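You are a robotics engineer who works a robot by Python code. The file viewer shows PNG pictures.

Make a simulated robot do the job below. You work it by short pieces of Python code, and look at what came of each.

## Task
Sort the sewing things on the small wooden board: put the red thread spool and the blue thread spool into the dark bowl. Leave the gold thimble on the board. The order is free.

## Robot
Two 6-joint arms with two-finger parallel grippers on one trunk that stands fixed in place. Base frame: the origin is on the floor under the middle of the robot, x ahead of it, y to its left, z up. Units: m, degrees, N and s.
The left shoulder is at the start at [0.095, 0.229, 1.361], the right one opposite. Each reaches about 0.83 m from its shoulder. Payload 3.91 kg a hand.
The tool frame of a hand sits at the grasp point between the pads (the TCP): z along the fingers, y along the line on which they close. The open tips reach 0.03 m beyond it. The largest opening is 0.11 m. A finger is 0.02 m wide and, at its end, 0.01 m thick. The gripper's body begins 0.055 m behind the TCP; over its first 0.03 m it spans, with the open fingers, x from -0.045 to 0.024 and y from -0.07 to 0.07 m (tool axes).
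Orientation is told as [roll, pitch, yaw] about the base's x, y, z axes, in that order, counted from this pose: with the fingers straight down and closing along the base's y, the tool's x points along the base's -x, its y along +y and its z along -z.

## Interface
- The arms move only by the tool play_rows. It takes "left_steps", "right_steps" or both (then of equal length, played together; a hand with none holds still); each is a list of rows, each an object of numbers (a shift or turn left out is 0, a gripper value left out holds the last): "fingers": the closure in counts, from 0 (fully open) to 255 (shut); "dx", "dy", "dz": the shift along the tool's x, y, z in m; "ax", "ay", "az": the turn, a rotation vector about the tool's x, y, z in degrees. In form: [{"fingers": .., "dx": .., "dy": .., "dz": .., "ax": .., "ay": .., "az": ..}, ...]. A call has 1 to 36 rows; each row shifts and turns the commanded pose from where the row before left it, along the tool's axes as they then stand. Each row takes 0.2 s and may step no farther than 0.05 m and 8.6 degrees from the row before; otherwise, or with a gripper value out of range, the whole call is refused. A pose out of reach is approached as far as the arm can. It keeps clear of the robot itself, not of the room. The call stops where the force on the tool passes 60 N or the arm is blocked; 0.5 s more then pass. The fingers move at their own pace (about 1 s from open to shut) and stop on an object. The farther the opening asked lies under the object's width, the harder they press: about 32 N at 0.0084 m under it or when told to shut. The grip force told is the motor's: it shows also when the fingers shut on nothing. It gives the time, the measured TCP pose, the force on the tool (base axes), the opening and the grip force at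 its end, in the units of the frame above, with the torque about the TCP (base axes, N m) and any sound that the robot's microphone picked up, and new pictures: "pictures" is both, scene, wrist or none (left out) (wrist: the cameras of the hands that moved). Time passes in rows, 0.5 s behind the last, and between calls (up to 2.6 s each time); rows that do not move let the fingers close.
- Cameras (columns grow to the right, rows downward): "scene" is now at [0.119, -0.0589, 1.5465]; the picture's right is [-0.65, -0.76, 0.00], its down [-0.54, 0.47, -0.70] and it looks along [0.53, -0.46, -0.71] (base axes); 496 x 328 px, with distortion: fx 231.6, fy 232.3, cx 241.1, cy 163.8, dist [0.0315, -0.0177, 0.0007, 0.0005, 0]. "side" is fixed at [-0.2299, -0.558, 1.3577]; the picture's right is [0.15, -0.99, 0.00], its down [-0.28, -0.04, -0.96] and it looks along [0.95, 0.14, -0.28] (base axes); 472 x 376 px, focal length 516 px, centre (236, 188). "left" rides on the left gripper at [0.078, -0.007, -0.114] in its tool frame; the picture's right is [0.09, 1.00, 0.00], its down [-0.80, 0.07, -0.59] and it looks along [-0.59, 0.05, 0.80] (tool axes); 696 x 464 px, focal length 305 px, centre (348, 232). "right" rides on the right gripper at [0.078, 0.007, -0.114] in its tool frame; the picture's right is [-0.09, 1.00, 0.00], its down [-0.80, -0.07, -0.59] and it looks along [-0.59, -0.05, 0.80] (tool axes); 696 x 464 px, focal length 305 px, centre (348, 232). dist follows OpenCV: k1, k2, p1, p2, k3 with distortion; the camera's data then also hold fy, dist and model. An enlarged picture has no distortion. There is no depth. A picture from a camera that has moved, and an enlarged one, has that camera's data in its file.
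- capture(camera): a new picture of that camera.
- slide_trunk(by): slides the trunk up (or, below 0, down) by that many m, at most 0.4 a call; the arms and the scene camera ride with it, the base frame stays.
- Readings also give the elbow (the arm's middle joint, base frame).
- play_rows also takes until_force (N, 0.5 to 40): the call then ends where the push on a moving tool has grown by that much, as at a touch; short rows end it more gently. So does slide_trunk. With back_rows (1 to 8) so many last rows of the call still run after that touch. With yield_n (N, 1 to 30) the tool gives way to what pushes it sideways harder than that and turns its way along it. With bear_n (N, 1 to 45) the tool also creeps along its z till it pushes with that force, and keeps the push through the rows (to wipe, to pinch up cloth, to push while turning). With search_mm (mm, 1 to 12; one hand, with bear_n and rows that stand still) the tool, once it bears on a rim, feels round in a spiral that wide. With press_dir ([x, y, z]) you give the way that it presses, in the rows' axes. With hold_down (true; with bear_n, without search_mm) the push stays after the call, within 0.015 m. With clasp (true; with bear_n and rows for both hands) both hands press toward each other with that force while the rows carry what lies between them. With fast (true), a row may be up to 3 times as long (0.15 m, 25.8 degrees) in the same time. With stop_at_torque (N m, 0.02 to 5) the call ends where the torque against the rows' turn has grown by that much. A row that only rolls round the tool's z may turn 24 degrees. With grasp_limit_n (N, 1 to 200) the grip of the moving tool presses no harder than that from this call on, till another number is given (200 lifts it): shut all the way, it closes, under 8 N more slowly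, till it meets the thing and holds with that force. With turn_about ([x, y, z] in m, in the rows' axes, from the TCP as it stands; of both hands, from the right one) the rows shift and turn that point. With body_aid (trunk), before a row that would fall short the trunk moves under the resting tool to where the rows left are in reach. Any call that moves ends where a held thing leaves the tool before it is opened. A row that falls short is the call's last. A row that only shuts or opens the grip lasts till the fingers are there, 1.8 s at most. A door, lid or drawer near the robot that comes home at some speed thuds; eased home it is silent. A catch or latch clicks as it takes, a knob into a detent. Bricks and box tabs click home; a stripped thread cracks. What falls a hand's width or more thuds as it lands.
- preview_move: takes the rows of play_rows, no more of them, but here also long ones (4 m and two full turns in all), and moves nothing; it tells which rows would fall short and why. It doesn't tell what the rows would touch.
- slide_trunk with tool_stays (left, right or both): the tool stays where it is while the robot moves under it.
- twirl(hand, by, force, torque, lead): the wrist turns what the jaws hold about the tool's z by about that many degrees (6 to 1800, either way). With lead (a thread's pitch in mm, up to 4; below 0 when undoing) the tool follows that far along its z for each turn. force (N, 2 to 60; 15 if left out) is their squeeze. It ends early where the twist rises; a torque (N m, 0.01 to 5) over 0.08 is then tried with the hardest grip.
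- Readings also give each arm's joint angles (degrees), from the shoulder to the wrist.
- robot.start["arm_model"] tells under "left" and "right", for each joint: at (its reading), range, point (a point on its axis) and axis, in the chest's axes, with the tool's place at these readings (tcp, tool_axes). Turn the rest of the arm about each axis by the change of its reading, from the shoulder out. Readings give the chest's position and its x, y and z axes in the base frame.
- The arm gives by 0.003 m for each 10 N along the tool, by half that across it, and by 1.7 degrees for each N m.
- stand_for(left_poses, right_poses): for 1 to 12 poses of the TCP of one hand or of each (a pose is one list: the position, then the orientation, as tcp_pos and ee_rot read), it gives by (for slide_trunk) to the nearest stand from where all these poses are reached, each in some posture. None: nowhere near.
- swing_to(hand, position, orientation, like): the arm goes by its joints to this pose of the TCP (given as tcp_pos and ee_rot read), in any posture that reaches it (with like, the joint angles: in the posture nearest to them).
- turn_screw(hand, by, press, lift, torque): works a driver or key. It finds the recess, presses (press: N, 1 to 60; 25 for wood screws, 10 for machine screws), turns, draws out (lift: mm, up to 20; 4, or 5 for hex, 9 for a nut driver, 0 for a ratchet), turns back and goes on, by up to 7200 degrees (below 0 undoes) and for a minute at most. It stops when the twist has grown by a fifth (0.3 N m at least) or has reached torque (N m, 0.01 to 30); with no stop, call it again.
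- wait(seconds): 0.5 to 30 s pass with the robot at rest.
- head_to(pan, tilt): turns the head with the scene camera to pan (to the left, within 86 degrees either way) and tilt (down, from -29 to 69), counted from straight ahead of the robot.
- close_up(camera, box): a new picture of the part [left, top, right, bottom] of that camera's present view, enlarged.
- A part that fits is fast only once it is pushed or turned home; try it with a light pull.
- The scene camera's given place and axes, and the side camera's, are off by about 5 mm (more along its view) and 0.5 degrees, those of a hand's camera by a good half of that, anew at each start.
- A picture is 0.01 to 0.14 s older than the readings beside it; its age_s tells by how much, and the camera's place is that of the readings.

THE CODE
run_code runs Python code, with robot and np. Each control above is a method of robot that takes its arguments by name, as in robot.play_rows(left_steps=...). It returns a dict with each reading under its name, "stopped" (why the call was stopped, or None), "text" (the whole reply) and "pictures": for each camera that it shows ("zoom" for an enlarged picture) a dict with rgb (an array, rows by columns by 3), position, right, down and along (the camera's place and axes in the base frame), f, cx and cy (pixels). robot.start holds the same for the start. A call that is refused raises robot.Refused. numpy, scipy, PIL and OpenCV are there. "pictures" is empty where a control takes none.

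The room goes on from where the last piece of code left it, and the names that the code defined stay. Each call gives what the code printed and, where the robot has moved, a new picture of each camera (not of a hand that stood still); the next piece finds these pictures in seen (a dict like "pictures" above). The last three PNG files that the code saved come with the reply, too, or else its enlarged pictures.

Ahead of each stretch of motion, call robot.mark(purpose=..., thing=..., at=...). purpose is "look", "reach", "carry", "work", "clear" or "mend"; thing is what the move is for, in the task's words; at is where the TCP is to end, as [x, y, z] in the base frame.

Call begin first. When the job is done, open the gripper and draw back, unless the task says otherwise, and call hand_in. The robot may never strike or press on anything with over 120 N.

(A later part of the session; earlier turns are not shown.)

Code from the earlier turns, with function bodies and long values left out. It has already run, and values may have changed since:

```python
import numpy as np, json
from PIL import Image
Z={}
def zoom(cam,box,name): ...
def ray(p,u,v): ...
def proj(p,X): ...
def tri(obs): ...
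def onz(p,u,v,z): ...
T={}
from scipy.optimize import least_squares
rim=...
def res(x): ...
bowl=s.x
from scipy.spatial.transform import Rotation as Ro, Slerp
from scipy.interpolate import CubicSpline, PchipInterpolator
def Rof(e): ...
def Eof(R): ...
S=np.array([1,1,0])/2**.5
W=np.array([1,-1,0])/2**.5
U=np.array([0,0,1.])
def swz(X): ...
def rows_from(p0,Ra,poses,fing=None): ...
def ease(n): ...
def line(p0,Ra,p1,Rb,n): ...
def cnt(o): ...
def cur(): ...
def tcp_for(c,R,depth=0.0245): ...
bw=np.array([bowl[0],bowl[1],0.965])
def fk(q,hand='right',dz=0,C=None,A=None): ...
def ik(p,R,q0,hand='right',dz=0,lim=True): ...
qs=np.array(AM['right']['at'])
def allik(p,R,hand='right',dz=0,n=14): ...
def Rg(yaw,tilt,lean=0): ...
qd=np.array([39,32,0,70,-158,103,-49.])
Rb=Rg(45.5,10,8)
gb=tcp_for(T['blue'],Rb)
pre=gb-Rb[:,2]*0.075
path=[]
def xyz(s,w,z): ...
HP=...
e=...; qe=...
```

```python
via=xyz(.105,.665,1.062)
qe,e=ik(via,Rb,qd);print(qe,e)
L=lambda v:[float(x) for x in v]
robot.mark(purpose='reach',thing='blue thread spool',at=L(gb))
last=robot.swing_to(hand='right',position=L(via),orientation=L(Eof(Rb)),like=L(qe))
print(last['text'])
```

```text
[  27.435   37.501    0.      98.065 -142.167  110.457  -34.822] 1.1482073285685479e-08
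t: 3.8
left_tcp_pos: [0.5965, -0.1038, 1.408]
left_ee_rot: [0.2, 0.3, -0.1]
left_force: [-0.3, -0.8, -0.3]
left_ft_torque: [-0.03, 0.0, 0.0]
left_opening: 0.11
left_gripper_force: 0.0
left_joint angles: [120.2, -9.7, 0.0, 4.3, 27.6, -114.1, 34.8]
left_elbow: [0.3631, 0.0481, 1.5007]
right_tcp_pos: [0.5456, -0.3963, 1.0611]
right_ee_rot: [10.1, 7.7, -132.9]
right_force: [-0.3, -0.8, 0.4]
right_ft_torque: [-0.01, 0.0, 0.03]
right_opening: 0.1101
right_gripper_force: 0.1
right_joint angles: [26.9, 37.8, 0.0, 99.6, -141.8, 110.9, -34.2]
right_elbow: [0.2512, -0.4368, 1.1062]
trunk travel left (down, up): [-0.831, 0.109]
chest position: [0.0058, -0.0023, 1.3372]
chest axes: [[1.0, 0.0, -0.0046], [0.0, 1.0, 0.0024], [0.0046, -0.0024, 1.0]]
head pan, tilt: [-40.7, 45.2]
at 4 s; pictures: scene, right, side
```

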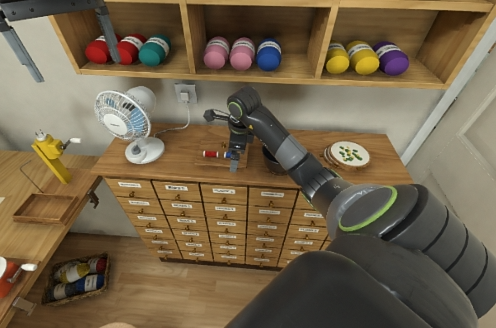

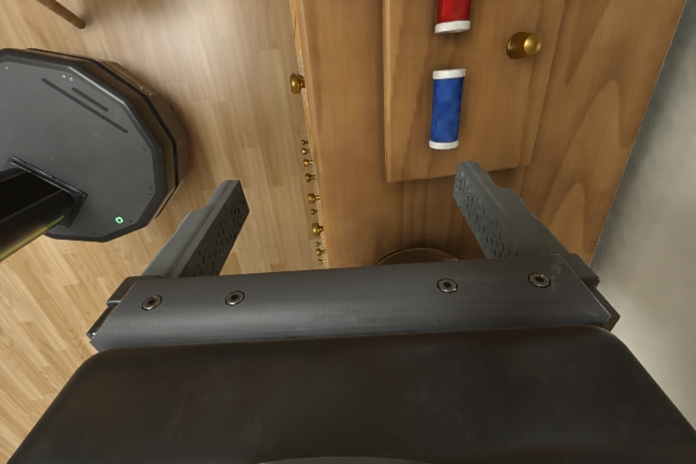

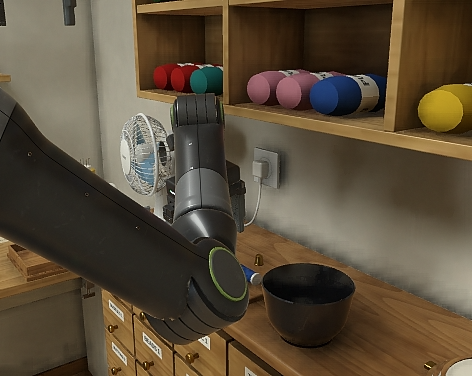

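```python
from PIL import ImageDraw
Z['r2']=seen['right']
p=zoom('right',[320,0,605,190],'rt2')
im=Image.fromarray(p['rgb']);d=ImageDraw.Draw(im)
for k in ['blue','blueL','blueR','redR','thimble','bFR','bBR']:
    u,v=proj(p,T[k]);print(k,u.round(1),v.round(1));d.ellipse([u-2,v-2,u+2,v+2],outline='lime')
im.save('rt2.png')
pc,Rc=cur()
for y in [-.055,.055]:
    for x in [-.01,.01]:
        print(x,y,proj(Z['r2'],pc+Rc@np.array([x,y,.03])))
zoom('right',[430,140,550,220],'f1');zoom('right',[160,160,280,240],'f2');
```

```text
rt2 {'position': array([ 0.578, -0.343,  1.186]), 'right': array([ 0.643, -0.749,  0.162]), 'down': array([-0.721, -0.519,  0.459]), 'along': array([-0.259, -0.412, -0.874]), 'f': 745.6, 'cx': 68.4, 'cy': 566.6, 'age_s': 0.106, 'rgb': (464, 696, 3)}
blue 294.7 275.3
blueL 300.4 181.4
blueR 290.0 357.5
redR 308.3 85.5
thimble 476.9 121.5
bFR 157.0 444.5
bBR 492.4 404.9
-0.01 -0.055 [251.076 210.793]
0.01 -0.055 [240.56  178.673]
-0.01 0.055 [448.823 195.595]
0.01 0.055 [453.038 161.132]
f1 {'position': array([ 0.578, -0.343,  1.186]), 'right': array([ 0.643, -0.749,  0.162]), 'down': array([-0.721, -0.519,  0.459]), 'along': array([-0.259, -0.412, -0.874]), 'f': 1770.9, 'cx': -475.6, 'cy': 533.6, 'age_s': 0.106, 'rgb': (464, 696, 3)}
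f2 {'position': array([ 0.578, -0.343,  1.186]), 'right': array([ 0.643, -0.749,  0.162]), 'down': array([-0.721, -0.519,  0.459]), 'along': array([-0.259, -0.412, -0.874]), 'f': 1770.9, 'cx': 1090.4, 'cy': 417.6, 'age_s': 0.106, 'rgb': (464, 696, 3)}
at 4 s; pictures: rt2.png, f1.png, f2.png
```

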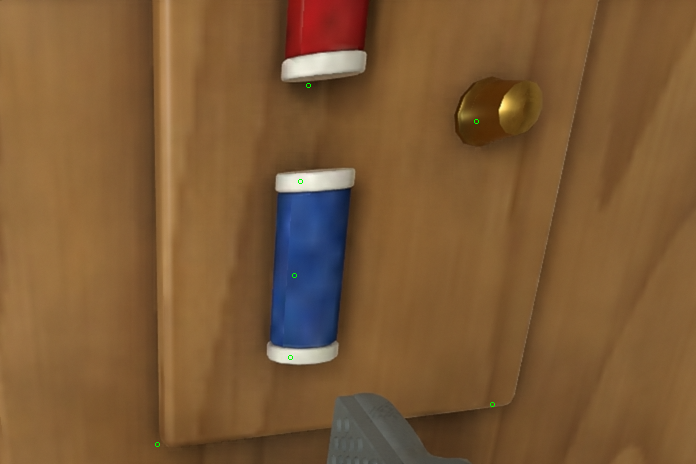

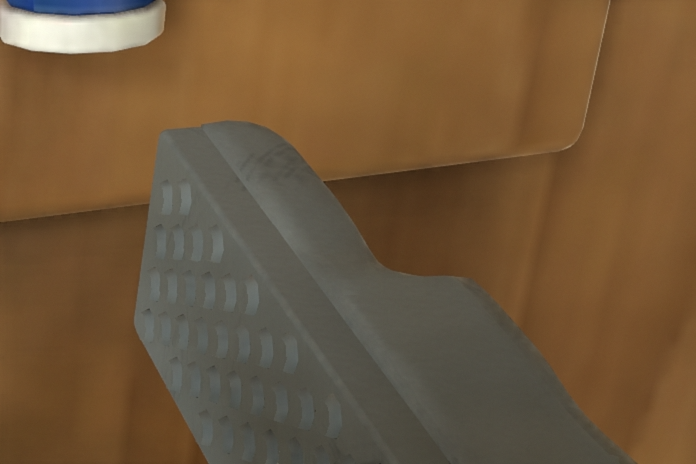

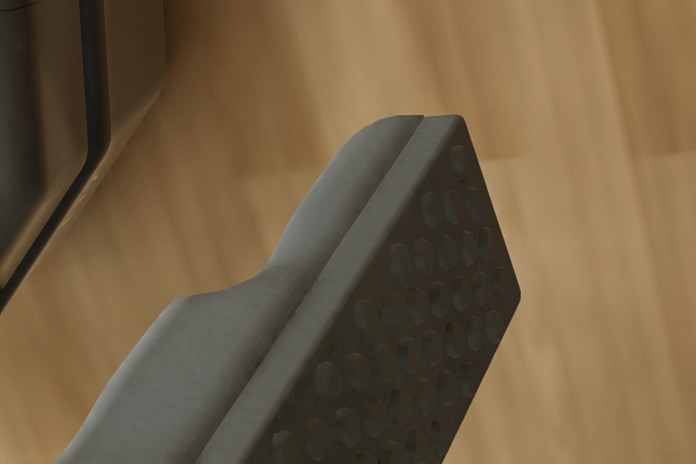

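```python
POSE={'rt1':(np.array(robot.start['right_tcp_pos']),Rof(robot.start['right_ee_rot']))}
for n in ['rt2','f1','f2']: POSE[n]=cur()
camof=lambda n:{'sc':'scene','sd':'side','lf':'left','rt':'right','f1':'right','f2':'right'}[n[:2]]
cams=['scene','side','left','right']
OBS={
'redL':dict(sc2=(93.5,150),lf1=(450,326),sd2=(108,88)),
'redR':dict(sc2=(180.5,155),sd2=(197,135),lf1=(376,258),rt1=(530,376.5),rt2=(324,73)),
'blueL':dict(sc2=(217,157.5),lf1=(340,225),rt1=(501,356),rt2=(316,171.5)),
'blueR':dict(sc2=(303,162),sd2=(341,219),lf1=(257,150),rt1=(430,312),rt2=(302.5,355)),
'thtop':dict(sc2=(211,88),sd2=(355,83),lf1=(311,305),rt2=(520,106)),
'bBL':dict(sc2=(79,71),sd2=(260,30),lf1=(424,433)),
'bBR':dict(sc2=(360,86),lf1=(152,210),rt1=(306,361),rt2=(514,404)),
}
FING=[('f1',(161,130),(.01,.055,.03)),('f1',(134,322),(-.01,.055,.03)),('f2',(463,114),(.01,-.055,.03)),('f2',(522,297),(-.01,-.055,.03))]
def corr(p,c):
    M=np.array([p['right'],p['down'],p['along']]).T
    M2=M@Ro.from_rotvec(c[3:]).as_matrix()
    q=dict(p);q['position']=p['position']+M@c[:3];q['right'],q['down'],q['along']=M2.T;return q
def ba():
    names=list(OBS)
    x0=np.r_[np.zeros(24),np.concatenate([tri(OBS[k])[0] for k in names])]
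    def f(x):
        C={c:x[6*i:6*i+6] for i,c in enumerate(cams)};r=[]
        for c in cams:
            k=1 if c in('scene','side') else .55
            r+=list(C[c][:3]/(np.array([.003,.003,.005])*k))+list(C[c][3:]/(np.radians(.35)*k))
        for j,k in enumerate(names):
            X=x[24+3*j:27+3*j]
            for n,uv in OBS[k].items():
                q=corr(Z[n],C[camof(n)]);r+=list((proj(q,X)-uv)/(2.0 if n[:2]=='sd' else 1.5))
        for n,uv,v in FING:
            q=corr(Z[n],C['right']);r+=list((proj(q,POSE[n][0]+POSE[n][1]@np.array(v))-uv)/5)
        return np.array(r)
    s=least_squares(f,x0,x_scale=1e-3)
    cov=np.linalg.inv(s.jac.T@s.jac);sd=np.sqrt(np.diag(cov))
    C={c:s.x[6*i:6*i+6] for i,c in enumerate(cams)}
    X={k:s.x[24+3*j:27+3*j] for j,k in enumerate(names)}
    print('chi2',2*s.cost,len(s.fun)-len(x0))
    for c in cams: print(c,C[c][:3]*1000,np.degrees(C[c][3:]))
    for j,k in enumerate(names): print(k,swz(X[k]),sd[24+3*j:27+3*j]*1000)
    print(s.fun[-8:])
    return C,X
np.set_printoptions(precision=4)
CC,X=ba()
for c in ['red','blue']:
    d=X[c+'L']-X[c+'R'];X[c]=(X[c+'L']+X[c+'R'])/2;print(c,X[c],swz(X[c]),np.linalg.norm(d),np.degrees(np.arctan2(d[1],d[0])))
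q=corr(Z['rt2'],CC['right'])
def dia(q,a,b,X):
    o,d1=ray(q,*a);o,d2=ray(q,*b);return 2*np.linalg.norm(X-o)*np.sin(np.arccos(d1@d2)/2)
print(dia(q,(276,182),(355,178),X['blueL']),dia(q,(275,268),(344,266),X['blue']))
```

```text
chi2 35.59545769593952 43
scene [-0.2828 -0.5425  0.442 ] [ 0.0756 -0.1442 -0.3111]
side [ 0.7381 -0.7326  3.6127] [0.1436 0.0887 0.1386]
left [ 0.4294  1.0211 -1.5363] [-0.1513 -0.1236 -0.0475]
right [-0.4823 -1.3106  3.9141] [-0.148  -0.1235 -0.0896]
redL [0.2383 0.7679 0.9376] [1.5291 0.9989 2.5609]
redR [0.182  0.7666 0.9397] [1.0681 0.7976 2.3994]
blueL [0.157  0.7659 0.9404] [0.9711 0.948  2.5429]
blueR [0.1018 0.7662 0.9398] [0.6486 0.93   2.0799]
thtop [0.1698 0.8254 0.947 ] [1.3118 1.1283 2.3947]
bBL [0.2693 0.8597 0.9264] [1.9932 1.1797 2.7818]
bBR [0.0702 0.86   0.9272] [0.9999 1.5832 2.4567]
[-0.0994 -1.3778 -0.1314  1.159  -0.2886 -0.8175  0.4967  0.6246]
red [ 0.6911 -0.3939  0.9387] [0.2102 0.7672 0.9387] 0.056337792471532096 43.63966363494801
blue [ 0.6332 -0.4502  0.9401] [0.1294 0.7661 0.9401] 0.0551458033822747 45.35357981702249
0.022987067056509238 0.021186471788608267
at 4 s; pictures: none, as the robot has not moved
```

```python
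def bez(P,Ra,Rb_,n):
    P=[np.array(x,float) for x in P];sl=Slerp([0,1],Ro.from_matrix([Ra,Rb_]));out=[]
    for t in ease(n):
        Q=P
        while len(Q)>1: Q=[a+(b-a)*t for a,b in zip(Q[:-1],Q[1:])]
        out.append((Q[0],sl(t).as_matrix()))
    return out
def shelf_d(x):
    s,w,z=swz(x);return np.hypot(max(0.792-w,0),max(1.213-z,0))
def check(poses):
    q=np.array(last['right_joint angles'])
    for p,R in poses:
        q,e=ik(p,R,q,lim=False);J=fk(q)[2]
        print(swz(p),q.round(0),'wrist-shelf',round(shelf_d(J[5]),3),'hand-shelf',round(min(shelf_d(p+R@np.array(v)) for v in HP),3))
cb=X['blue'].copy();cb[2]=.9392
Rp=Rg(45.4,9,7)
pre=cb-Rp[:,2]*0.062
pc,Rc=cur()
poses=bez([pc,pre-Rp[:,2]*0.045,pre],Rc,Rp,9)
check(poses)
fing=[cnt(.11+(.042-.11)*min(1,(i+1)/6)) for i in range(9)]
rows=rows_from(pc,Rc,poses,fing)
pv=robot.preview_move(right_steps=rows);print(pv['text'])
if 'fall short' not in pv['text'] or 'no row' in pv['text']:
    robot.mark(purpose='reach',thing='blue thread spool',at=L(cb-Rp[:,2]*.0235))
    last=robot.play_rows(right_steps=rows);print(last['text'])
```

```text
[0.1063 0.6717 1.0599] [  28.   37.    0.   96. -143.  110.  -36.] wrist-shelf 0.153 hand-shelf 0.086
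[0.1082 0.6859 1.0564] [  29.   37.    0.   92. -143.  108.  -38.] wrist-shelf 0.138 hand-shelf 0.078
[0.1108 0.7042 1.0505] [  31.   37.    0.   87. -144.  106.  -41.] wrist-shelf 0.119 hand-shelf 0.073
[0.1136 0.7224 1.0422] [  33.   37.    0.   82. -145.  103.  -44.] wrist-shelf 0.101 hand-shelf 0.074
[0.1163 0.7374 1.0321] [  34.   36.    0.   76. -147.  101.  -46.] wrist-shelf 0.085 hand-shelf 0.069
[0.1186 0.7477 1.021 ] [  36.   36.    0.   72. -148.   98.  -48.] wrist-shelf 0.075 hand-shelf 0.072
[0.1203 0.7535 1.0107] [  36.   35.    0.   69. -148.   96.  -49.] wrist-shelf 0.07 hand-shelf 0.079
[0.1214 0.7559 1.003 ] [  36.   35.    0.   67. -149.   95.  -50.] wrist-shelf 0.07 hand-shelf 0.085
[0.1218 0.7565 1.    ] [  36.   34.    0.   67. -149.   95.  -50.] wrist-shelf 0.07 hand-shelf 0.088
every row is in reach
t: 5.9
left_tcp_pos: [0.5968, -0.1039, 1.4083]
left_ee_rot: [0.2, 0.3, -0.1]
left_force: [0.3, 0.4, -0.6]
left_ft_torque: [0.03, -0.02, -0.01]
left_opening: 0.11
left_gripper_force: 0.0
left_joint angles: [120.2, -9.7, 0.0, 4.4, 27.6, -114.2, 34.9]
left_elbow: [0.3631, 0.0481, 1.5007]
right_tcp_pos: [0.6191, -0.4478, 1.0007]
right_ee_rot: [9.0, 7.3, -133.8]
right_force: [-0.8, 0.4, -0.3]
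right_ft_torque: [0.01, 0.02, -0.03]
right_opening: 0.0419
right_gripper_force: 0.1
right_joint angles: [35.1, 34.8, 0.0, 69.8, -148.4, 95.4, -48.7]
right_elbow: [0.2955, -0.4156, 1.1187]
right joints allow a turn about the tool's z of: [220.0, -120.0]
trunk travel left (down, up): [-0.831, 0.109]
chest position: [0.0062, -0.0022, 1.3372]
chest axes: [[1.0, 0.0, -0.005], [0.0, 1.0, 0.0024], [0.005, -0.0024, 1.0]]
head pan, tilt: [-40.7, 45.2]
at 6 s; pictures: scene, right, side
```

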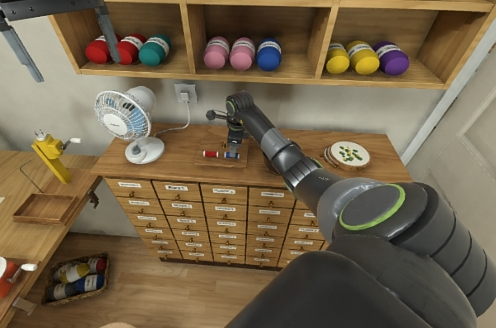

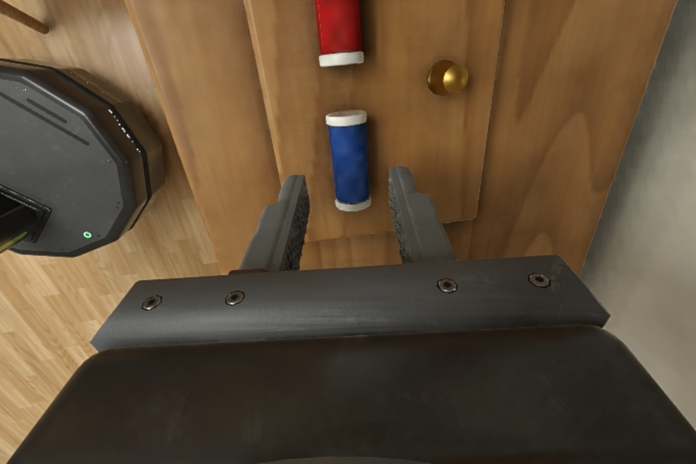

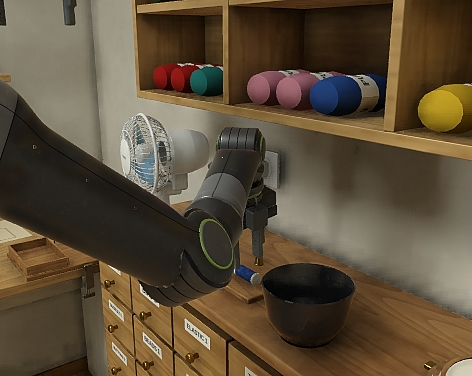

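```python
p=zoom('right',[230,40,515,230],'rt3');POSE['rt3']=cur()
q=corr(p,CC['right'])
im=Image.fromarray(p['rgb']);d=ImageDraw.Draw(im)
for k in ['blueL','blueR','redR','thtop','bBR']:
    u,v=proj(q,X[k]);print(k,u.round(1),v.round(1));d.ellipse([u-2,v-2,u+2,v+2],outline='lime')
im.save('rt3.png')
zoom('side',[200,215,320,311],'sd4');
```

```text
rt3 {'position': array([ 0.6551, -0.3956,  1.1237]), 'right': array([ 0.6356, -0.7584,  0.1441]), 'down': array([-0.718 , -0.5122,  0.4712]), 'along': array([-0.2835, -0.403 , -0.8701]), 'f': 745.6, 'cx': 288.2, 'cy': 468.9, 'age_s': 0.108, 'rgb': (464, 696, 3)}
blueL 285.7 180.8
blueR 305.1 400.3
redR 278.1 55.5
thtop 553.1 92.2
bBR 603.2 435.9
sd4 {'position': array([-0.2299, -0.558 ,  1.3577]), 'right': array([ 0.1494, -0.9888,  0.    ]), 'down': array([-0.2796, -0.0423, -0.9592]), 'along': array([ 0.9484,  0.1433, -0.2828]), 'f': 2023.1, 'cx': 142.0, 'cy': -105.8, 'age_s': 0.11, 'rgb': (376, 472, 3)}
at 6 s; pictures: rt3.png, sd4.png
```

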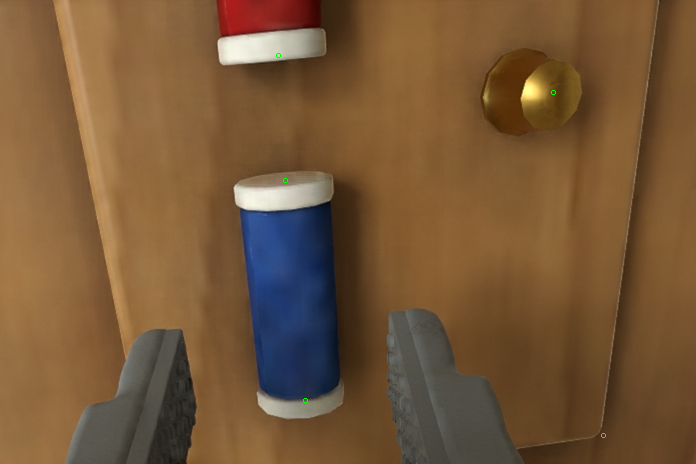

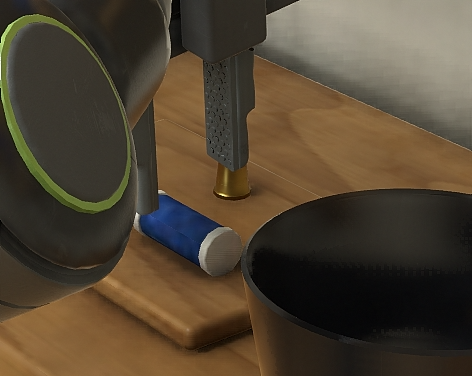

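```python
OBS['blueL']['rt3']=(284,180.5);OBS['blueR']['rt3']=(301,402);OBS['redR']['rt3']=(273,56);OBS['thtop']['rt3']=(552,94);OBS['bBR']['rt3']=(602,437)
FING+= [('rt3',(182,329),(.01,-.021,.03)),('rt3',(388,311),(.01,.021,.03))]
CC,X=ba()
for c in ['red','blue']:
    d=X[c+'L']-X[c+'R'];X[c]=(X[c+'L']+X[c+'R'])/2;print(c,X[c],swz(X[c]),np.linalg.norm(d),np.degrees(np.arctan2(d[1],d[0])))
pc,Rc=cur()
q=corr(Z['sd4'],CC['side'])
for v in [(-.01,.021,.03),(.01,.021,.03),(-.01,-.021,.03)]: print(v,proj(q,pc+Rc@np.array(v)))
print('in tool',Rc.T@(X['blue']-pc))
q=corr(Z['rt3'],CC['right']);print(dia(q,(234,192),(334,183),X['blueL']),dia(q,(250,310),(336,303),X['blue']))
```

```text
chi2 38.473872803847975 57
scene [-0.3377 -0.6885  0.8085] [ 0.1015 -0.1645 -0.2819]
side [ 0.4664 -1.0996  3.9449] [0.2057 0.0506 0.1706]
left [ 0.26    0.8514 -1.4497] [-0.1399 -0.1294 -0.0478]
right [-0.6603 -1.4429  3.9766] [-0.2036 -0.0573 -0.1359]
redL [0.2382 0.7666 0.9397] [1.1243 0.7558 1.44  ]
redR [0.1819 0.7652 0.9419] [0.3812 0.406  1.0706]
blueL [0.1571 0.7653 0.9415] [0.3546 0.4612 1.1715]
blueR [0.1022 0.7651 0.9416] [0.3332 0.4824 0.9624]
thtop [0.1697 0.8241 0.9489] [0.5121 0.6013 1.1796]
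bBL [0.269  0.8581 0.9286] [1.4389 0.8674 1.593 ]
bBR [0.0707 0.859  0.9286] [0.4669 0.961  1.3328]
[-0.3688 -1.0224  0.3894  0.4499 -0.0996 -0.1109 -0.3558  0.2246]
red [ 0.6901 -0.3931  0.9408] [0.2101 0.7659 0.9408] 0.05631999632125068 43.572863654002916
blue [ 0.6327 -0.4494  0.9416] [0.1296 0.7652 0.9416] 0.054897256834803856 44.82974078027107
(-0.01, 0.021, 0.03) [230.9512 171.301 ]
(0.01, 0.021, 0.03) [203.7421 152.6319]
(-0.01, -0.021, 0.03) [159.289  207.2707]
in tool [0.0007 0.0015 0.0607]
0.022772867141566948 0.0211061707231751
at 6 s; pictures: none, as the robot has not moved
```

```python
cb=X['blue'].copy();cb[2]=.9412
Rgb=Rg(45.0,6,6)
gb=cb-Rgb[:,2]*.0236
pc,Rc=cur()
poses=line(pc,Rc,gb,Rgb,6);check(poses)
def show(r):
    print({k:r[k] for k in r if k in('stopped','t') or k.startswith('right_') or 'sound' in k})
    for l in r['text'].split('\n'):
        if not l.startswith(('left_','right_','chest','head','trunk','t:')): print('  ',l)
last=robot.play_rows(right_steps=rows_from(pc,Rc,poses),until_force=4,pictures='wrist');show(last)
Image.fromarray(last['pictures']['right']['rgb']).save('down.png')
print(gb)
if last['stopped'] is None:
    last=robot.play_rows(right_steps=[dict(fingers=255)],grasp_limit_n=15);show(last)
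```

```text
[0.1216 0.755  0.998 ] [  36.   34.    0.   67. -149.   94.  -50.] wrist-shelf 0.072 hand-shelf 0.09
[0.1227 0.7566 0.9913] [  37.   34.    0.   65. -149.   94.  -50.] wrist-shelf 0.071 hand-shelf 0.096
[0.1242 0.7586 0.9826] [  37.   33.    0.   62. -150.   93.  -51.] wrist-shelf 0.072 hand-shelf 0.104
[0.1256 0.7606 0.9739] [  38.   33.    0.   59. -150.   91.  -52.] wrist-shelf 0.074 hand-shelf 0.113
[0.1267 0.7621 0.9672] [  39.   32.    0.   57. -151.   91.  -53.] wrist-shelf 0.077 hand-shelf 0.12
[0.1272 0.7627 0.9645] [  39.   32.    0.   56. -151.   90.  -53.] wrist-shelf 0.078 hand-shelf 0.122
{'stopped': None, 't': 7.9, 'right_tcp_pos': [0.6294, -0.4512, 0.9656], 'right_ee_rot': [6.2, 6.0, -134.1], 'right_force': [-0.1, -0.3, 2.3], 'right_ft_torque': [-0.01, 0.03, 0.01], 'right_opening': 0.0418, 'right_gripper_force': 0.0, 'right_joint angles': [38.0, 32.5, 0.0, 58.4, -150.4, 91.0, -52.8], 'right_elbow': [0.3118, -0.4016, 1.1295]}
   right joints allow a turn about the tool's z of: [220.0, -110.0]
[ 0.6293 -0.4494  0.9645]
{'stopped': None, 't': 9.7, 'right_tcp_pos': [0.6301, -0.4504, 0.9651], 'right_ee_rot': [6.0, 5.7, -134.3], 'right_force': [-0.9, 1.6, 2.1], 'right_mean force': [-0.33, 0.1, 2.33], 'right_ft_torque': [0.05, 0.07, -0.01], 'right_opening': 0.0215, 'right_gripper_force': 15.3, 'right_joint angles': [38.2, 32.3, 0.0, 57.9, -150.7, 90.9, -52.8], 'right_elbow': [0.3138, -0.3986, 1.1255]}
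   right joints allow a turn about the tool's z of: [220.0, -110.0]
at 10 s; pictures: scene, right, side, down.png
```

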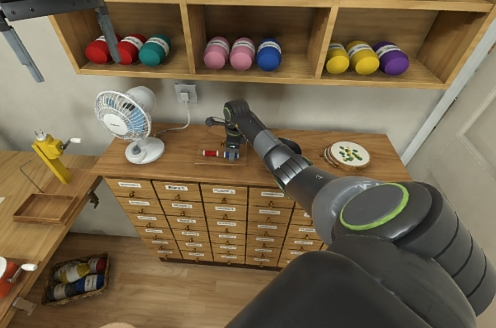

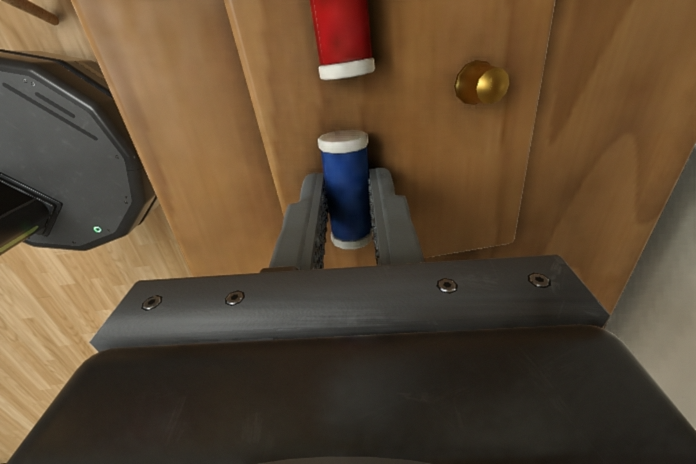

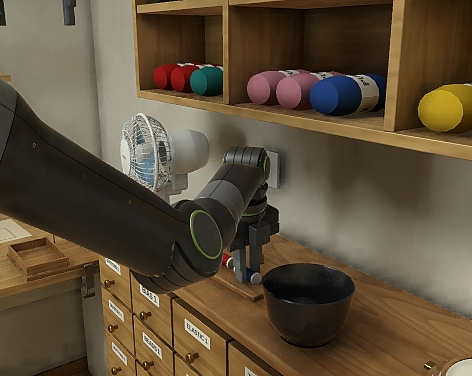

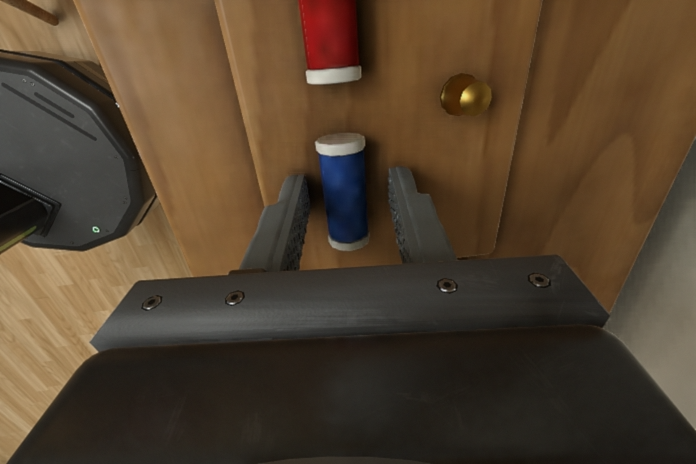

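```python
def res(x):
    r=[]
    for n,pts in rim.items():
        q=corr(Z[n],CC[camof(n)])
        for u,v in pts:
            Y=onz(q,u,v,x[2]);r.append(np.linalg.norm(Y[:2]-x[:2])-x[3])
    return r
s=least_squares(res,bowl);print(s.x,swz(s.x[:3]),np.std(s.fun));bowl=s.x
q=corr(Z['sd1'],CC['side'])
foot=[(252,291),(270,305),(310,314),(350,308),(373,291)]
s=least_squares(lambda x:[np.linalg.norm(onz(q,u,v,x[0])[:2]-bowl[:2])-x[1] for u,v in foot],[.92,.04]);print('foot',s.x,s.fun)
q=corr(Z['sc1'],CC['scene'])
s=least_squares(lambda x:[np.linalg.norm(onz(q,u,v,x[0])[:2]-bowl[:2])-x[1] for u,v in [(330,179),(350,174),(370,177),(390,190)]],[.92,.04]);print('floor sc',s.x,s.fun)
q=corr(Z['rt1'],CC['right'])
s=least_squares(lambda x:[np.linalg.norm(onz(q,u,v,x[0])[:2]-bowl[:2])-x[1] for u,v in [(167,100),(205,176),(250,186),(290,170),(308,143)]],[.92,.04]);print('floor rt',s.x,s.fun)
p=zoom('right',[250,30,550,260],'rt4');POSE['rt4']=cur()
zoom('scene',[188,128,271,183],'sc5');zoom('side',[215,240,365,360],'sd5');
```

```text
[ 0.4879 -0.559   1.004   0.069 ] [-0.0503  0.7402  1.004 ] 0.0007760765500808011
foot [0.9189 0.0426] [-0.0008  0.0005  0.0002 -0.0004  0.0005]
floor sc [0.9257 0.0389] [ 0.0017  0.0007 -0.0006 -0.0018]
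floor rt [0.9272 0.0383] [-0.0002  0.0008 -0.0003 -0.0009  0.0007]
rt4 {'position': array([ 0.673 , -0.4001,  1.086 ]), 'right': array([ 0.6403, -0.7623,  0.0953]), 'down': array([-0.6929, -0.5196,  0.5   ]), 'along': array([-0.3316, -0.3861, -0.8608]), 'f': 616.0, 'cx': 243.1, 'cy': 407.5, 'age_s': 0.108, 'rgb': (464, 696, 3)}
sc5 {'position': array([ 0.1205, -0.0578,  1.5474]), 'right': array([-0.652 , -0.7582,  0.0014]), 'down': array([-0.5415,  0.4644, -0.7008]), 'along': array([ 0.5307, -0.4577, -0.7133]), 'f': 1370.9, 'cx': 316.6, 'cy': 211.1, 'age_s': 0.121, 'rgb': (324, 496, 3)}
sd5 {'position': array([-0.2299, -0.558 ,  1.3577]), 'right': array([ 0.1494, -0.9888,  0.    ]), 'down': array([-0.2796, -0.0423, -0.9592]), 'along': array([ 0.9484,  0.1433, -0.2828]), 'f': 1618.4, 'cx': 66.8, 'cy': -162.9, 'age_s': 0.11, 'rgb': (376, 472, 3)}
at 10 s; pictures: rt4.png, sc5.png, sd5.png
```

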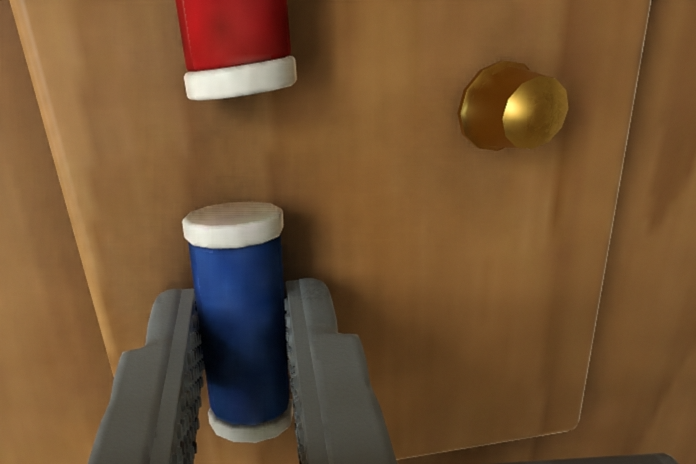

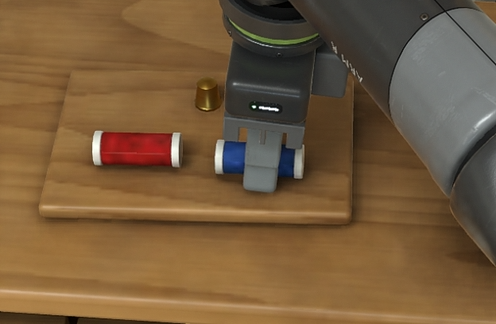

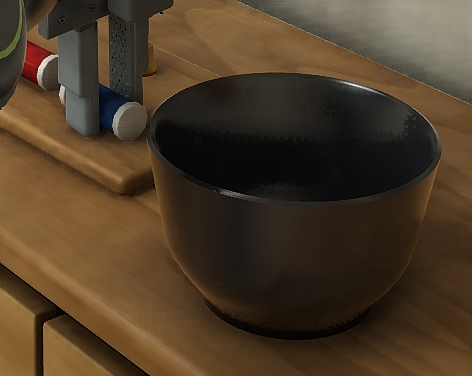

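```python
def bezR(P,Rs,ts,n):
    P=[np.array(x,float) for x in P];out=[]
    rv=PchipInterpolator(ts,[Ro.from_matrix(Rs[0].T@R).as_rotvec() for R in Rs])
    def B(t):
        Q=P
        while len(Q)>1: Q=[a+(b-a)*t for a,b in zip(Q[:-1],Q[1:])]
        return Q[0]
    tt=np.linspace(0,1,200);pts=np.array([B(t) for t in tt]);a=np.r_[0,np.cumsum(np.linalg.norm(np.diff(pts,axis=0),axis=1))];a/=a[-1]
    for u in ease(n):
        out.append((B(np.interp(u,a,tt)),Rs[0]@Ro.from_rotvec(rv(u)).as_matrix()))
    return out
ang=np.linspace(0,2*np.pi,180)
RIM=np.concatenate([np.c_[bowl[0]+r*np.cos(ang),bowl[1]+r*np.sin(ang),np.full(180,bowl[2])] for r in(.065,.069)])
def boxd(p,R,lo,hi):
    l=(RIM-p)@R;return np.linalg.norm(np.maximum(np.maximum(np.array(lo)-l,l-np.array(hi)),0),axis=1).min()
def check2(poses):
    q=np.array(last['right_joint angles'])
    for p,R in poses:
        q,e=ik(p,R,q,lim=False);J=fk(q)[2]
        print(swz(p),q.round(0),'wr-shelf %.3f hand-shelf %.3f spool-rim %.3f fing-rim %.3f body-rim %.3f'%(shelf_d(J[5]),min(shelf_d(p+R@np.array(v)) for v in HP),
          boxd(p,R,(-.029,-.012,.009),(.029,.012,.038)),boxd(p,R,(-.012,-.04,-.055),(.012,.04,.03)),boxd(p,R,(-.045,-.07,-.085),(.024,.07,-.055))))
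bs,bw_,_=swz(bowl[:3])
Rin=Rg(45,5,6);Rtop=Rg(45,9,6)
placeb=xyz(bs,bw_+.016,.9385)-Rin[:,2]*.024
inb=placeb-Rin[:,2]*.018
pc,Rc=cur()
poses=bezR([pc,xyz(.125,.755,1.05),xyz(.12,.735,1.09),xyz(bs-.005,.735,1.095),xyz(bs-.006,.742,1.07),inb],[Rc,Rtop,Rtop,Rin],[0,.25,.75,1],16)
check2(poses+[(placeb,Rin)])
rows=rows_from(pc,Rc,poses);print(robot.preview_move(right_steps=rows)['text'])
```

```text
[0.127  0.7636 0.9687] [  39.   32.    0.   57. -151.   91.  -53.] wr-shelf 0.074 hand-shelf 0.118 spool-rim 0.094 fing-rim 0.092 body-rim 0.059
[0.1266 0.7624 0.9789] [  39.   33.    0.   59. -151.   92.  -52.] wr-shelf 0.069 hand-shelf 0.108 spool-rim 0.089 fing-rim 0.093 body-rim 0.062
[0.1255 0.7601 0.9946] [  38.   34.    0.   63. -150.   95.  -51.] wr-shelf 0.065 hand-shelf 0.093 spool-rim 0.082 fing-rim 0.093 body-rim 0.068
[0.1218 0.7566 1.0146] [  38.   35.    0.   67. -149.   97.  -49.] wr-shelf 0.064 hand-shelf 0.075 spool-rim 0.075 fing-rim 0.091 body-rim 0.078
[0.112  0.7519 1.0363] [  37.   37.    0.   72. -147.  101.  -48.] wr-shelf 0.070 hand-shelf 0.058 spool-rim 0.067 fing-rim 0.084 body-rim 0.089
[0.0932 0.7471 1.0553] [  35.   40.    0.   77. -144.  103.  -46.] wr-shelf 0.074 hand-shelf 0.046 spool-rim 0.050 fing-rim 0.068 body-rim 0.100
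[0.0674 0.7433 1.068 ] [  33.   44.    0.   81. -139.  105.  -45.] wr-shelf 0.078 hand-shelf 0.042 spool-rim 0.032 fing-rim 0.050 body-rim 0.107
[0.0381 0.7409 1.0744] [  29.   49.    0.   84. -134.  104.  -43.] wr-shelf 0.081 hand-shelf 0.042 spool-rim 0.028 fing-rim 0.038 body-rim 0.110
[0.0081 0.74   1.0746] [  25.   54.    0.   86. -129.  102.  -43.] wr-shelf 0.082 hand-shelf 0.041 spool-rim 0.032 fing-rim 0.034 body-rim 0.109
[-0.0201  0.7407  1.0677] [  21.   58.    0.   87. -125.   98.  -44.] wr-shelf 0.081 hand-shelf 0.045 spool-rim 0.028 fing-rim 0.030 body-rim 0.103
[-0.0417  0.743   1.0517] [  17.   60.    0.   86. -123.   94.  -45.] wr-shelf 0.078 hand-shelf 0.051 spool-rim 0.024 fing-rim 0.028 body-rim 0.088
[-0.0518  0.7462  1.0299] [  16.   59.    0.   83. -123.   92.  -48.] wr-shelf 0.073 hand-shelf 0.065 spool-rim 0.027 fing-rim 0.014 body-rim 0.068
[-0.0545  0.7489  1.0097] [  16.   57.    0.   79. -124.   90.  -50.] wr-shelf 0.068 hand-shelf 0.081 spool-rim 0.026 fing-rim 0.013 body-rim 0.049
[-0.0548  0.7509  0.9939] [  17.   55.    0.   77. -126.   90.  -52.] wr-shelf 0.068 hand-shelf 0.095 spool-rim 0.032 fing-rim 0.012 body-rim 0.034
[-0.0547  0.7522  0.9837] [  17.   54.    0.   75. -126.   89.  -54.] wr-shelf 0.070 hand-shelf 0.105 spool-rim 0.039 fing-rim 0.012 body-rim 0.025
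[-0.0546  0.7526  0.9801] [  17.   54.    0.   74. -126.   89.  -54.] wr-shelf 0.072 hand-shelf 0.108 spool-rim 0.041 fing-rim 0.011 body-rim 0.021
[-0.0528  0.7541  0.9623] [  17.   52.    0.   71. -128.   88.  -56.] wr-shelf 0.083 hand-shelf 0.126 spool-rim 0.054 fing-rim 0.011 body-rim 0.003
every row is in reach
at 10 s; pictures: scene, side
```

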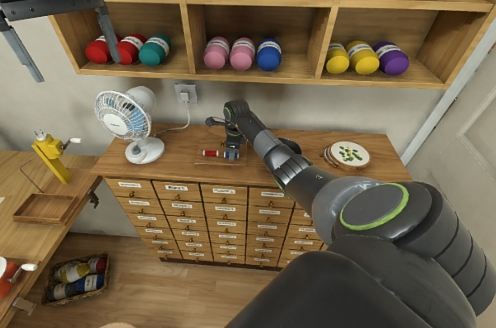

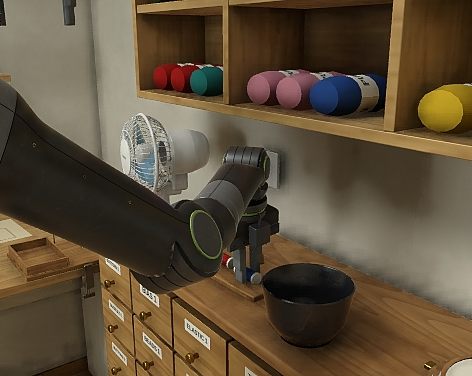

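```python
Rtop=Rg(45,10,6);Rin=Rg(45,5,5)
placeb=xyz(bs,bw_+.016,.9385)-Rin[:,2]*.024
inb=placeb-Rin[:,2]*.016
poses=bezR([pc,xyz(.122,.748,1.05),xyz(.12,.735,1.088),xyz(bs-.005,.735,1.093),xyz(bs-.006,.740,1.07),inb],[Rc,Rtop,Rtop,Rin],[0,.2,.78,1],16)
robot.mark(purpose='carry',thing='blue thread spool',at=L(placeb))
last=robot.play_rows(right_steps=rows_from(pc,Rc,poses));show(last);print(inb)
zoom('side',[215,200,385,360],'sd6');zoom('right',[150,30,550,300],'rt5');POSE['rt5']=cur()
```

```text
{'stopped': None, 't': 13.3, 'right_tcp_pos': [0.4942, -0.57, 0.9761], 'right_ee_rot': [5.2, 5.1, -134.3], 'right_force': [0.6, -0.5, -0.1], 'right_ft_torque': [0.01, 0.0, -0.01], 'right_opening': 0.0215, 'right_gripper_force': 15.3, 'right_joint angles': [16.3, 53.5, 0.0, 75.7, -127.4, 89.7, -52.9], 'right_elbow': [0.1786, -0.5125, 1.1498]}
   right joints allow a turn about the tool's z of: [220.0, -110.0]
[ 0.4943 -0.5703  0.9782]
sd6 {'position': array([-0.2299, -0.558 ,  1.3577]), 'right': array([ 0.1494, -0.9888,  0.    ]), 'down': array([-0.2796, -0.0423, -0.9592]), 'along': array([ 0.9484,  0.1433, -0.2828]), 'f': 1213.8, 'cx': 85.6, 'cy': -28.2, 'age_s': 0.116, 'rgb': (376, 472, 3)}
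rt5 {'position': array([ 0.5381, -0.5188,  1.0985]), 'right': array([ 0.6437, -0.761 ,  0.0809]), 'down': array([-0.6818, -0.5224,  0.5122]), 'along': array([-0.3475, -0.3849, -0.855 ]), 'f': 524.7, 'cx': 344.6, 'cy': 347.1, 'age_s': 0.115, 'rgb': (464, 696, 3)}
at 13 s; pictures: scene, right, side, sd6.png, rt5.png
```

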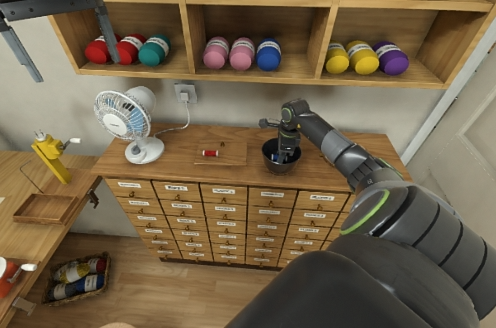

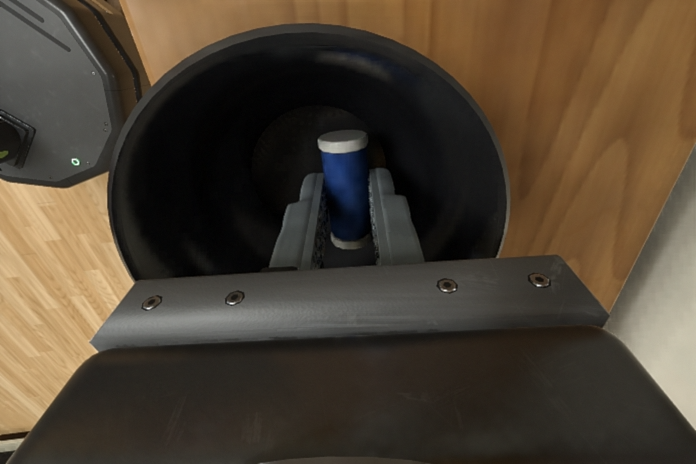

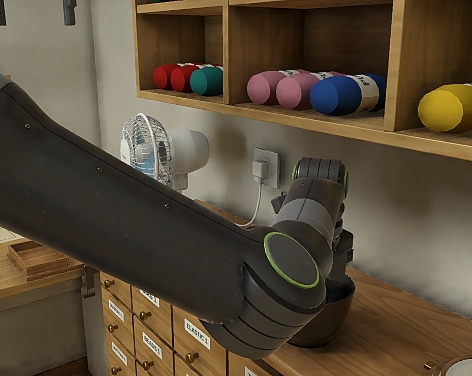

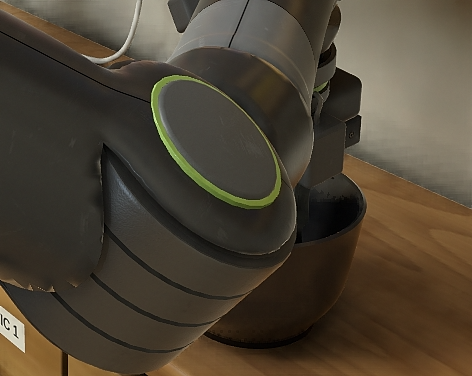

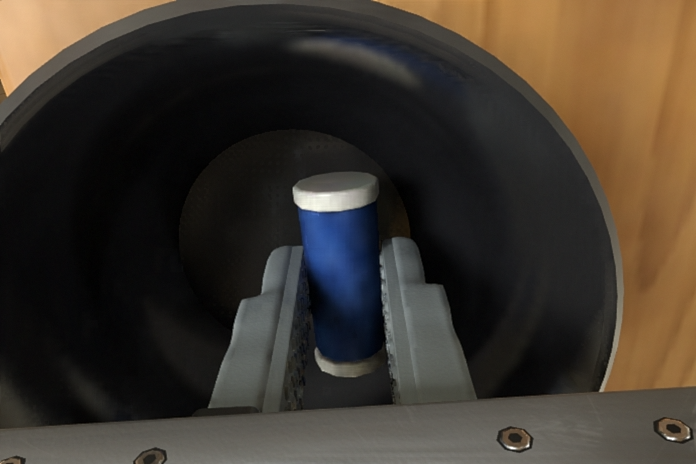

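```python
q=corr(Z['rt5'],CC['right'])
fl=[(179,240),(190,190),(230,147),(290,129),(350,142),(395,185),(410,230),(195,295)]
s=least_squares(lambda x:[np.linalg.norm(onz(q,u,v,x[0])[:2]-bowl[:2])-x[1] for u,v in fl],[.92,.04]);print('floor',s.x,s.fun)
s=least_squares(lambda x:[np.linalg.norm(onz(q,u,v,.926)[:2]-x[:2])-x[2] for u,v in fl],[.48,-.56,.04]);print('floor',s.x,s.fun)
q=corr(seen['right'],CC['right'])
s=least_squares(lambda x:[np.linalg.norm(onz(q,u,v,x[2])[:2]-x[:2])-.0695 for u,v in [(107,200),(125,125),(180,65),(305,23),(420,53),(485,120),(511,200),(503,250),(125,265)]],[.48,-.56,1.0]);print('rim',s.x,s.fun)
zoom('scene',[188,128,271,183],'sc6');zoom('scene',[245,120,328,180],'sc7');
```

```text
floor [0.9288 0.0385] [ 0.0006  0.0008  0.0006  0.0002 -0.     -0.0009 -0.0016  0.0004]
floor [ 0.4869 -0.5583  0.0387] [-0.0001 -0.     -0.0001 -0.      0.0003  0.     -0.0002  0.0001]
rim [ 0.4864 -0.5589  1.0021] [ 0.0002  0.0001 -0.0002  0.0003  0.0002 -0.0008  0.0001  0.0003 -0.0003]
sc6 {'position': array([ 0.12  , -0.0594,  1.5474]), 'right': array([-0.6521, -0.7582,  0.0005]), 'down': array([-0.5413,  0.4651, -0.7005]), 'along': array([ 0.5309, -0.457 , -0.7136]), 'f': 1370.9, 'cx': 316.6, 'cy': 211.1, 'age_s': 0.127, 'rgb': (324, 496, 3)}
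sc7 {'position': array([ 0.12  , -0.0594,  1.5474]), 'right': array([-0.6521, -0.7582,  0.0005]), 'down': array([-0.5413,  0.4651, -0.7005]), 'along': array([ 0.5309, -0.457 , -0.7136]), 'f': 1256.2, 'cx': 2.8, 'cy': 236.5, 'age_s': 0.127, 'rgb': (324, 496, 3)}
at 13 s; pictures: sc6.png, sc7.png
```

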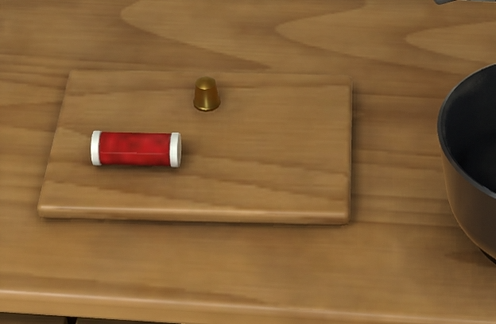

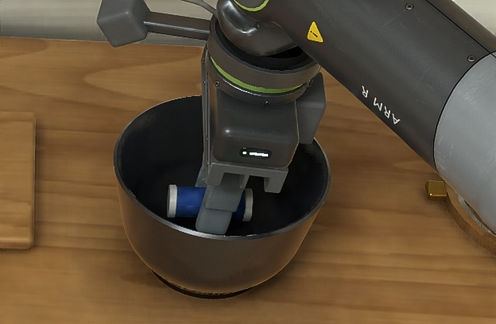

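```python
bowl[:2]=[.4869,-.5587];bs,bw_,_=swz(bowl[:3])
pc,Rc=cur()
placeb=xyz(bs,bw_+.016,.9385)-Rin[:,2]*.024
last=robot.play_rows(right_steps=rows_from(pc,Rc,line(pc,Rc,placeb,Rc,4)),until_force=2.5);show(last);print(placeb)
robot.mark(purpose='clear',thing='blue thread spool',at=L(placeb))
last=robot.play_rows(right_steps=[dict(fingers=int(cnt(.030)))]);show(last)
q=corr(Z['sc6'],CC['scene']);q0=corr(Z['sc2'],CC['scene'])
for k,uv in [('redL',(92.5,148)),('redR',(179,150))]:
    print(k,swz(onz(q,*uv,.9412)),swz(onz(q0,*OBS[k]['sc2'],.9412)),swz(X[k]))
print(swz(onz(corr(Z['rt4'],CC['right']),242,90,.9412)))
```

```text
{'stopped': None, 't': 14.5, 'right_tcp_pos': [0.494, -0.5696, 0.9633], 'right_ee_rot': [5.2, 5.1, -134.3], 'right_force': [-0.8, -0.5, 0.2], 'right_ft_torque': [-0.02, 0.01, -0.01], 'right_opening': 0.0215, 'right_gripper_force': 15.1, 'right_joint angles': [16.2, 52.3, 0.0, 74.0, -128.6, 88.3, -54.0], 'right_elbow': [0.1803, -0.5054, 1.1387]}
   right joints allow a turn about the tool's z of: [220.0, -110.0]
[ 0.4953 -0.57    0.9623]
{'stopped': None, 't': 15.7, 'right_tcp_pos': [0.4951, -0.5704, 0.9641], 'right_ee_rot': [5.1, 5.2, -134.3], 'right_force': [0.3, 0.5, 0.8], 'right_mean force': [-0.18, -0.09, -0.01], 'right_ft_torque': [0.01, 0.02, 0.0], 'right_opening': 0.0306, 'right_gripper_force': 0.1, 'right_joint angles': [16.4, 52.2, 0.0, 73.7, -128.6, 88.3, -54.3], 'right_elbow': [0.181, -0.5055, 1.1392]}
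   right joints allow a turn about the tool's z of: [220.0, -110.0]
redL [0.24   0.7685 0.9412] [0.2385 0.7657 0.9412] [0.2382 0.7666 0.9397]
redR [0.1837 0.7712 0.9412] [0.1816 0.7656 0.9412] [0.1819 0.7652 0.9419]
[0.1835 0.7707 0.9412]
at 16 s; pictures: scene, right, side
```

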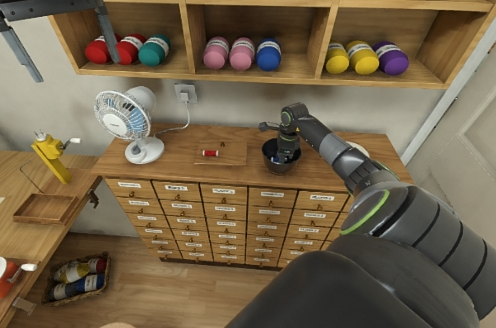

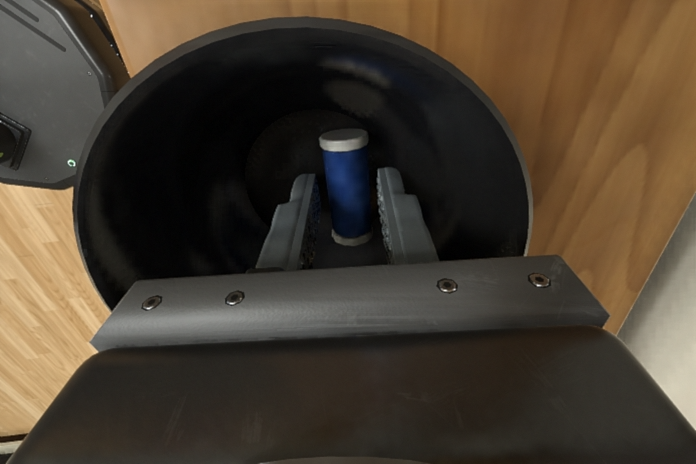

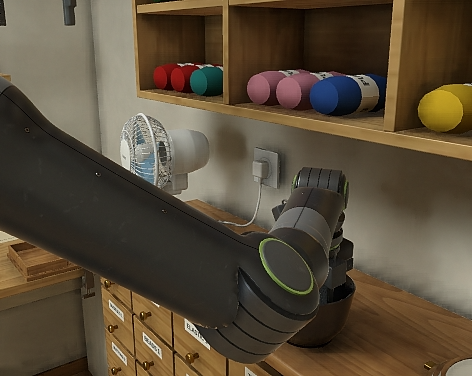

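```python
cr=xyz(.2116,.770,.9412)
Rp=Rg(47,10,7);Rgr=Rg(47,6,7)
prer=cr-Rp[:,2]*.060;gr=cr-Rgr[:,2]*.026
pc,Rc=cur()
poses=bezR([pc,pc-Rc[:,2]*.115,xyz(bs-.005,.730,1.09),xyz(.185,.745,1.085),prer-Rp[:,2]*.055,prer],[Rc,Rc,Rtop,Rp],[0,.06,.24,1],17)
check2(poses+[(gr,Rgr)])
print([swz(p+R[:,2]*.03) for p,R in poses[:4]])
fing=[cnt(.030+.012*np.clip((i-5)/4,0,1)) if i>5 else None for i in range(17)]
fing=[None]*7+[cnt(.042)]*10
rows=rows_from(pc,Rc,poses,fing);print(robot.preview_move(right_steps=rows_from(pc,Rc,poses+[(gr,Rgr)]))['text'])
```

```text
[-0.0536  0.7531  0.9678] [  17.   52.    0.   72. -129.   89.  -55.] wr-shelf 0.079 hand-shelf 0.122 spool-rim 0.050 fing-rim 0.012 body-rim 0.010
[-0.0545  0.7521  0.9783] [  17.   53.    0.   74. -128.   90.  -54.] wr-shelf 0.073 hand-shelf 0.111 spool-rim 0.043 fing-rim 0.012 body-rim 0.020
[-0.0553  0.7504  0.9947] [  17.   55.    0.   76. -126.   91.  -53.] wr-shelf 0.066 hand-shelf 0.096 spool-rim 0.032 fing-rim 0.012 body-rim 0.036
[-0.0543  0.7478  1.0161] [  16.   57.    0.   80. -124.   91.  -50.] wr-shelf 0.068 hand-shelf 0.077 spool-rim 0.027 fing-rim 0.014 body-rim 0.056
[-0.0464  0.7445  1.0401] [  16.   59.    0.   85. -124.   92.  -46.] wr-shelf 0.079 hand-shelf 0.060 spool-rim 0.023 fing-rim 0.019 body-rim 0.076
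[-0.0254  0.7418  1.0593] [  19.   58.    0.   87. -125.   96.  -44.] wr-shelf 0.083 hand-shelf 0.050 spool-rim 0.020 fing-rim 0.024 body-rim 0.093
[0.0039 0.7407 1.0696] [  24.   54.    0.   87. -129.  100.  -43.] wr-shelf 0.084 hand-shelf 0.045 spool-rim 0.027 fing-rim 0.029 body-rim 0.103
[0.0361 0.7408 1.0738] [  28.   50.    0.   85. -133.  103.  -44.] wr-shelf 0.084 hand-shelf 0.041 spool-rim 0.027 fing-rim 0.036 body-rim 0.107
[0.0691 0.7418 1.074 ] [  32.   45.    0.   83. -138.  104.  -44.] wr-shelf 0.083 hand-shelf 0.041 spool-rim 0.038 fing-rim 0.055 body-rim 0.111
[0.1015 0.7434 1.0713] [  36.   40.    0.   79. -143.  105.  -45.] wr-shelf 0.081 hand-shelf 0.044 spool-rim 0.063 fing-rim 0.082 body-rim 0.116
[0.132  0.7456 1.0657] [  39.   36.    0.   75. -148.  104.  -47.] wr-shelf 0.079 hand-shelf 0.044 spool-rim 0.091 fing-rim 0.108 body-rim 0.123
[0.1594 0.7483 1.0571] [  42.   33.    0.   70. -152.  102.  -48.] wr-shelf 0.076 hand-shelf 0.047 spool-rim 0.117 fing-rim 0.134 body-rim 0.132
[0.1817 0.7514 1.0447] [  45.   30.    0.   65. -155.   99.  -49.] wr-shelf 0.073 hand-shelf 0.053 spool-rim 0.137 fing-rim 0.154 body-rim 0.140
[0.1958 0.7547 1.0289] [  46.   28.    0.   60. -157.   95.  -50.] wr-shelf 0.069 hand-shelf 0.064 spool-rim 0.150 fing-rim 0.166 body-rim 0.143
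[0.2016 0.7575 1.0138] [  46.   27.    0.   56. -157.   92.  -51.] wr-shelf 0.068 hand-shelf 0.076 spool-rim 0.155 fing-rim 0.169 body-rim 0.141
[0.2034 0.7593 1.0035] [  47.   26.    0.   54. -158.   90.  -52.] wr-shelf 0.069 hand-shelf 0.085 spool-rim 0.158 fing-rim 0.170 body-rim 0.139
[0.2039 0.7599 0.9998] [  47.   26.    0.   53. -158.   90.  -52.] wr-shelf 0.070 hand-shelf 0.088 spool-rim 0.159 fing-rim 0.170 body-rim 0.139
[0.2083 0.7674 0.9669] [  51.   25.    0.   38. -157.   83.  -56.] wr-shelf 0.073 hand-shelf 0.118 spool-rim 0.170 fing-rim 0.170 body-rim 0.137
[array([-0.0508,  0.7557,  0.9381]), array([-0.0517,  0.7547,  0.9486]), array([-0.0526,  0.7531,  0.965 ]), array([-0.0515,  0.7515,  0.9865])]
every row is in reach
at 16 s; pictures: scene, side
```

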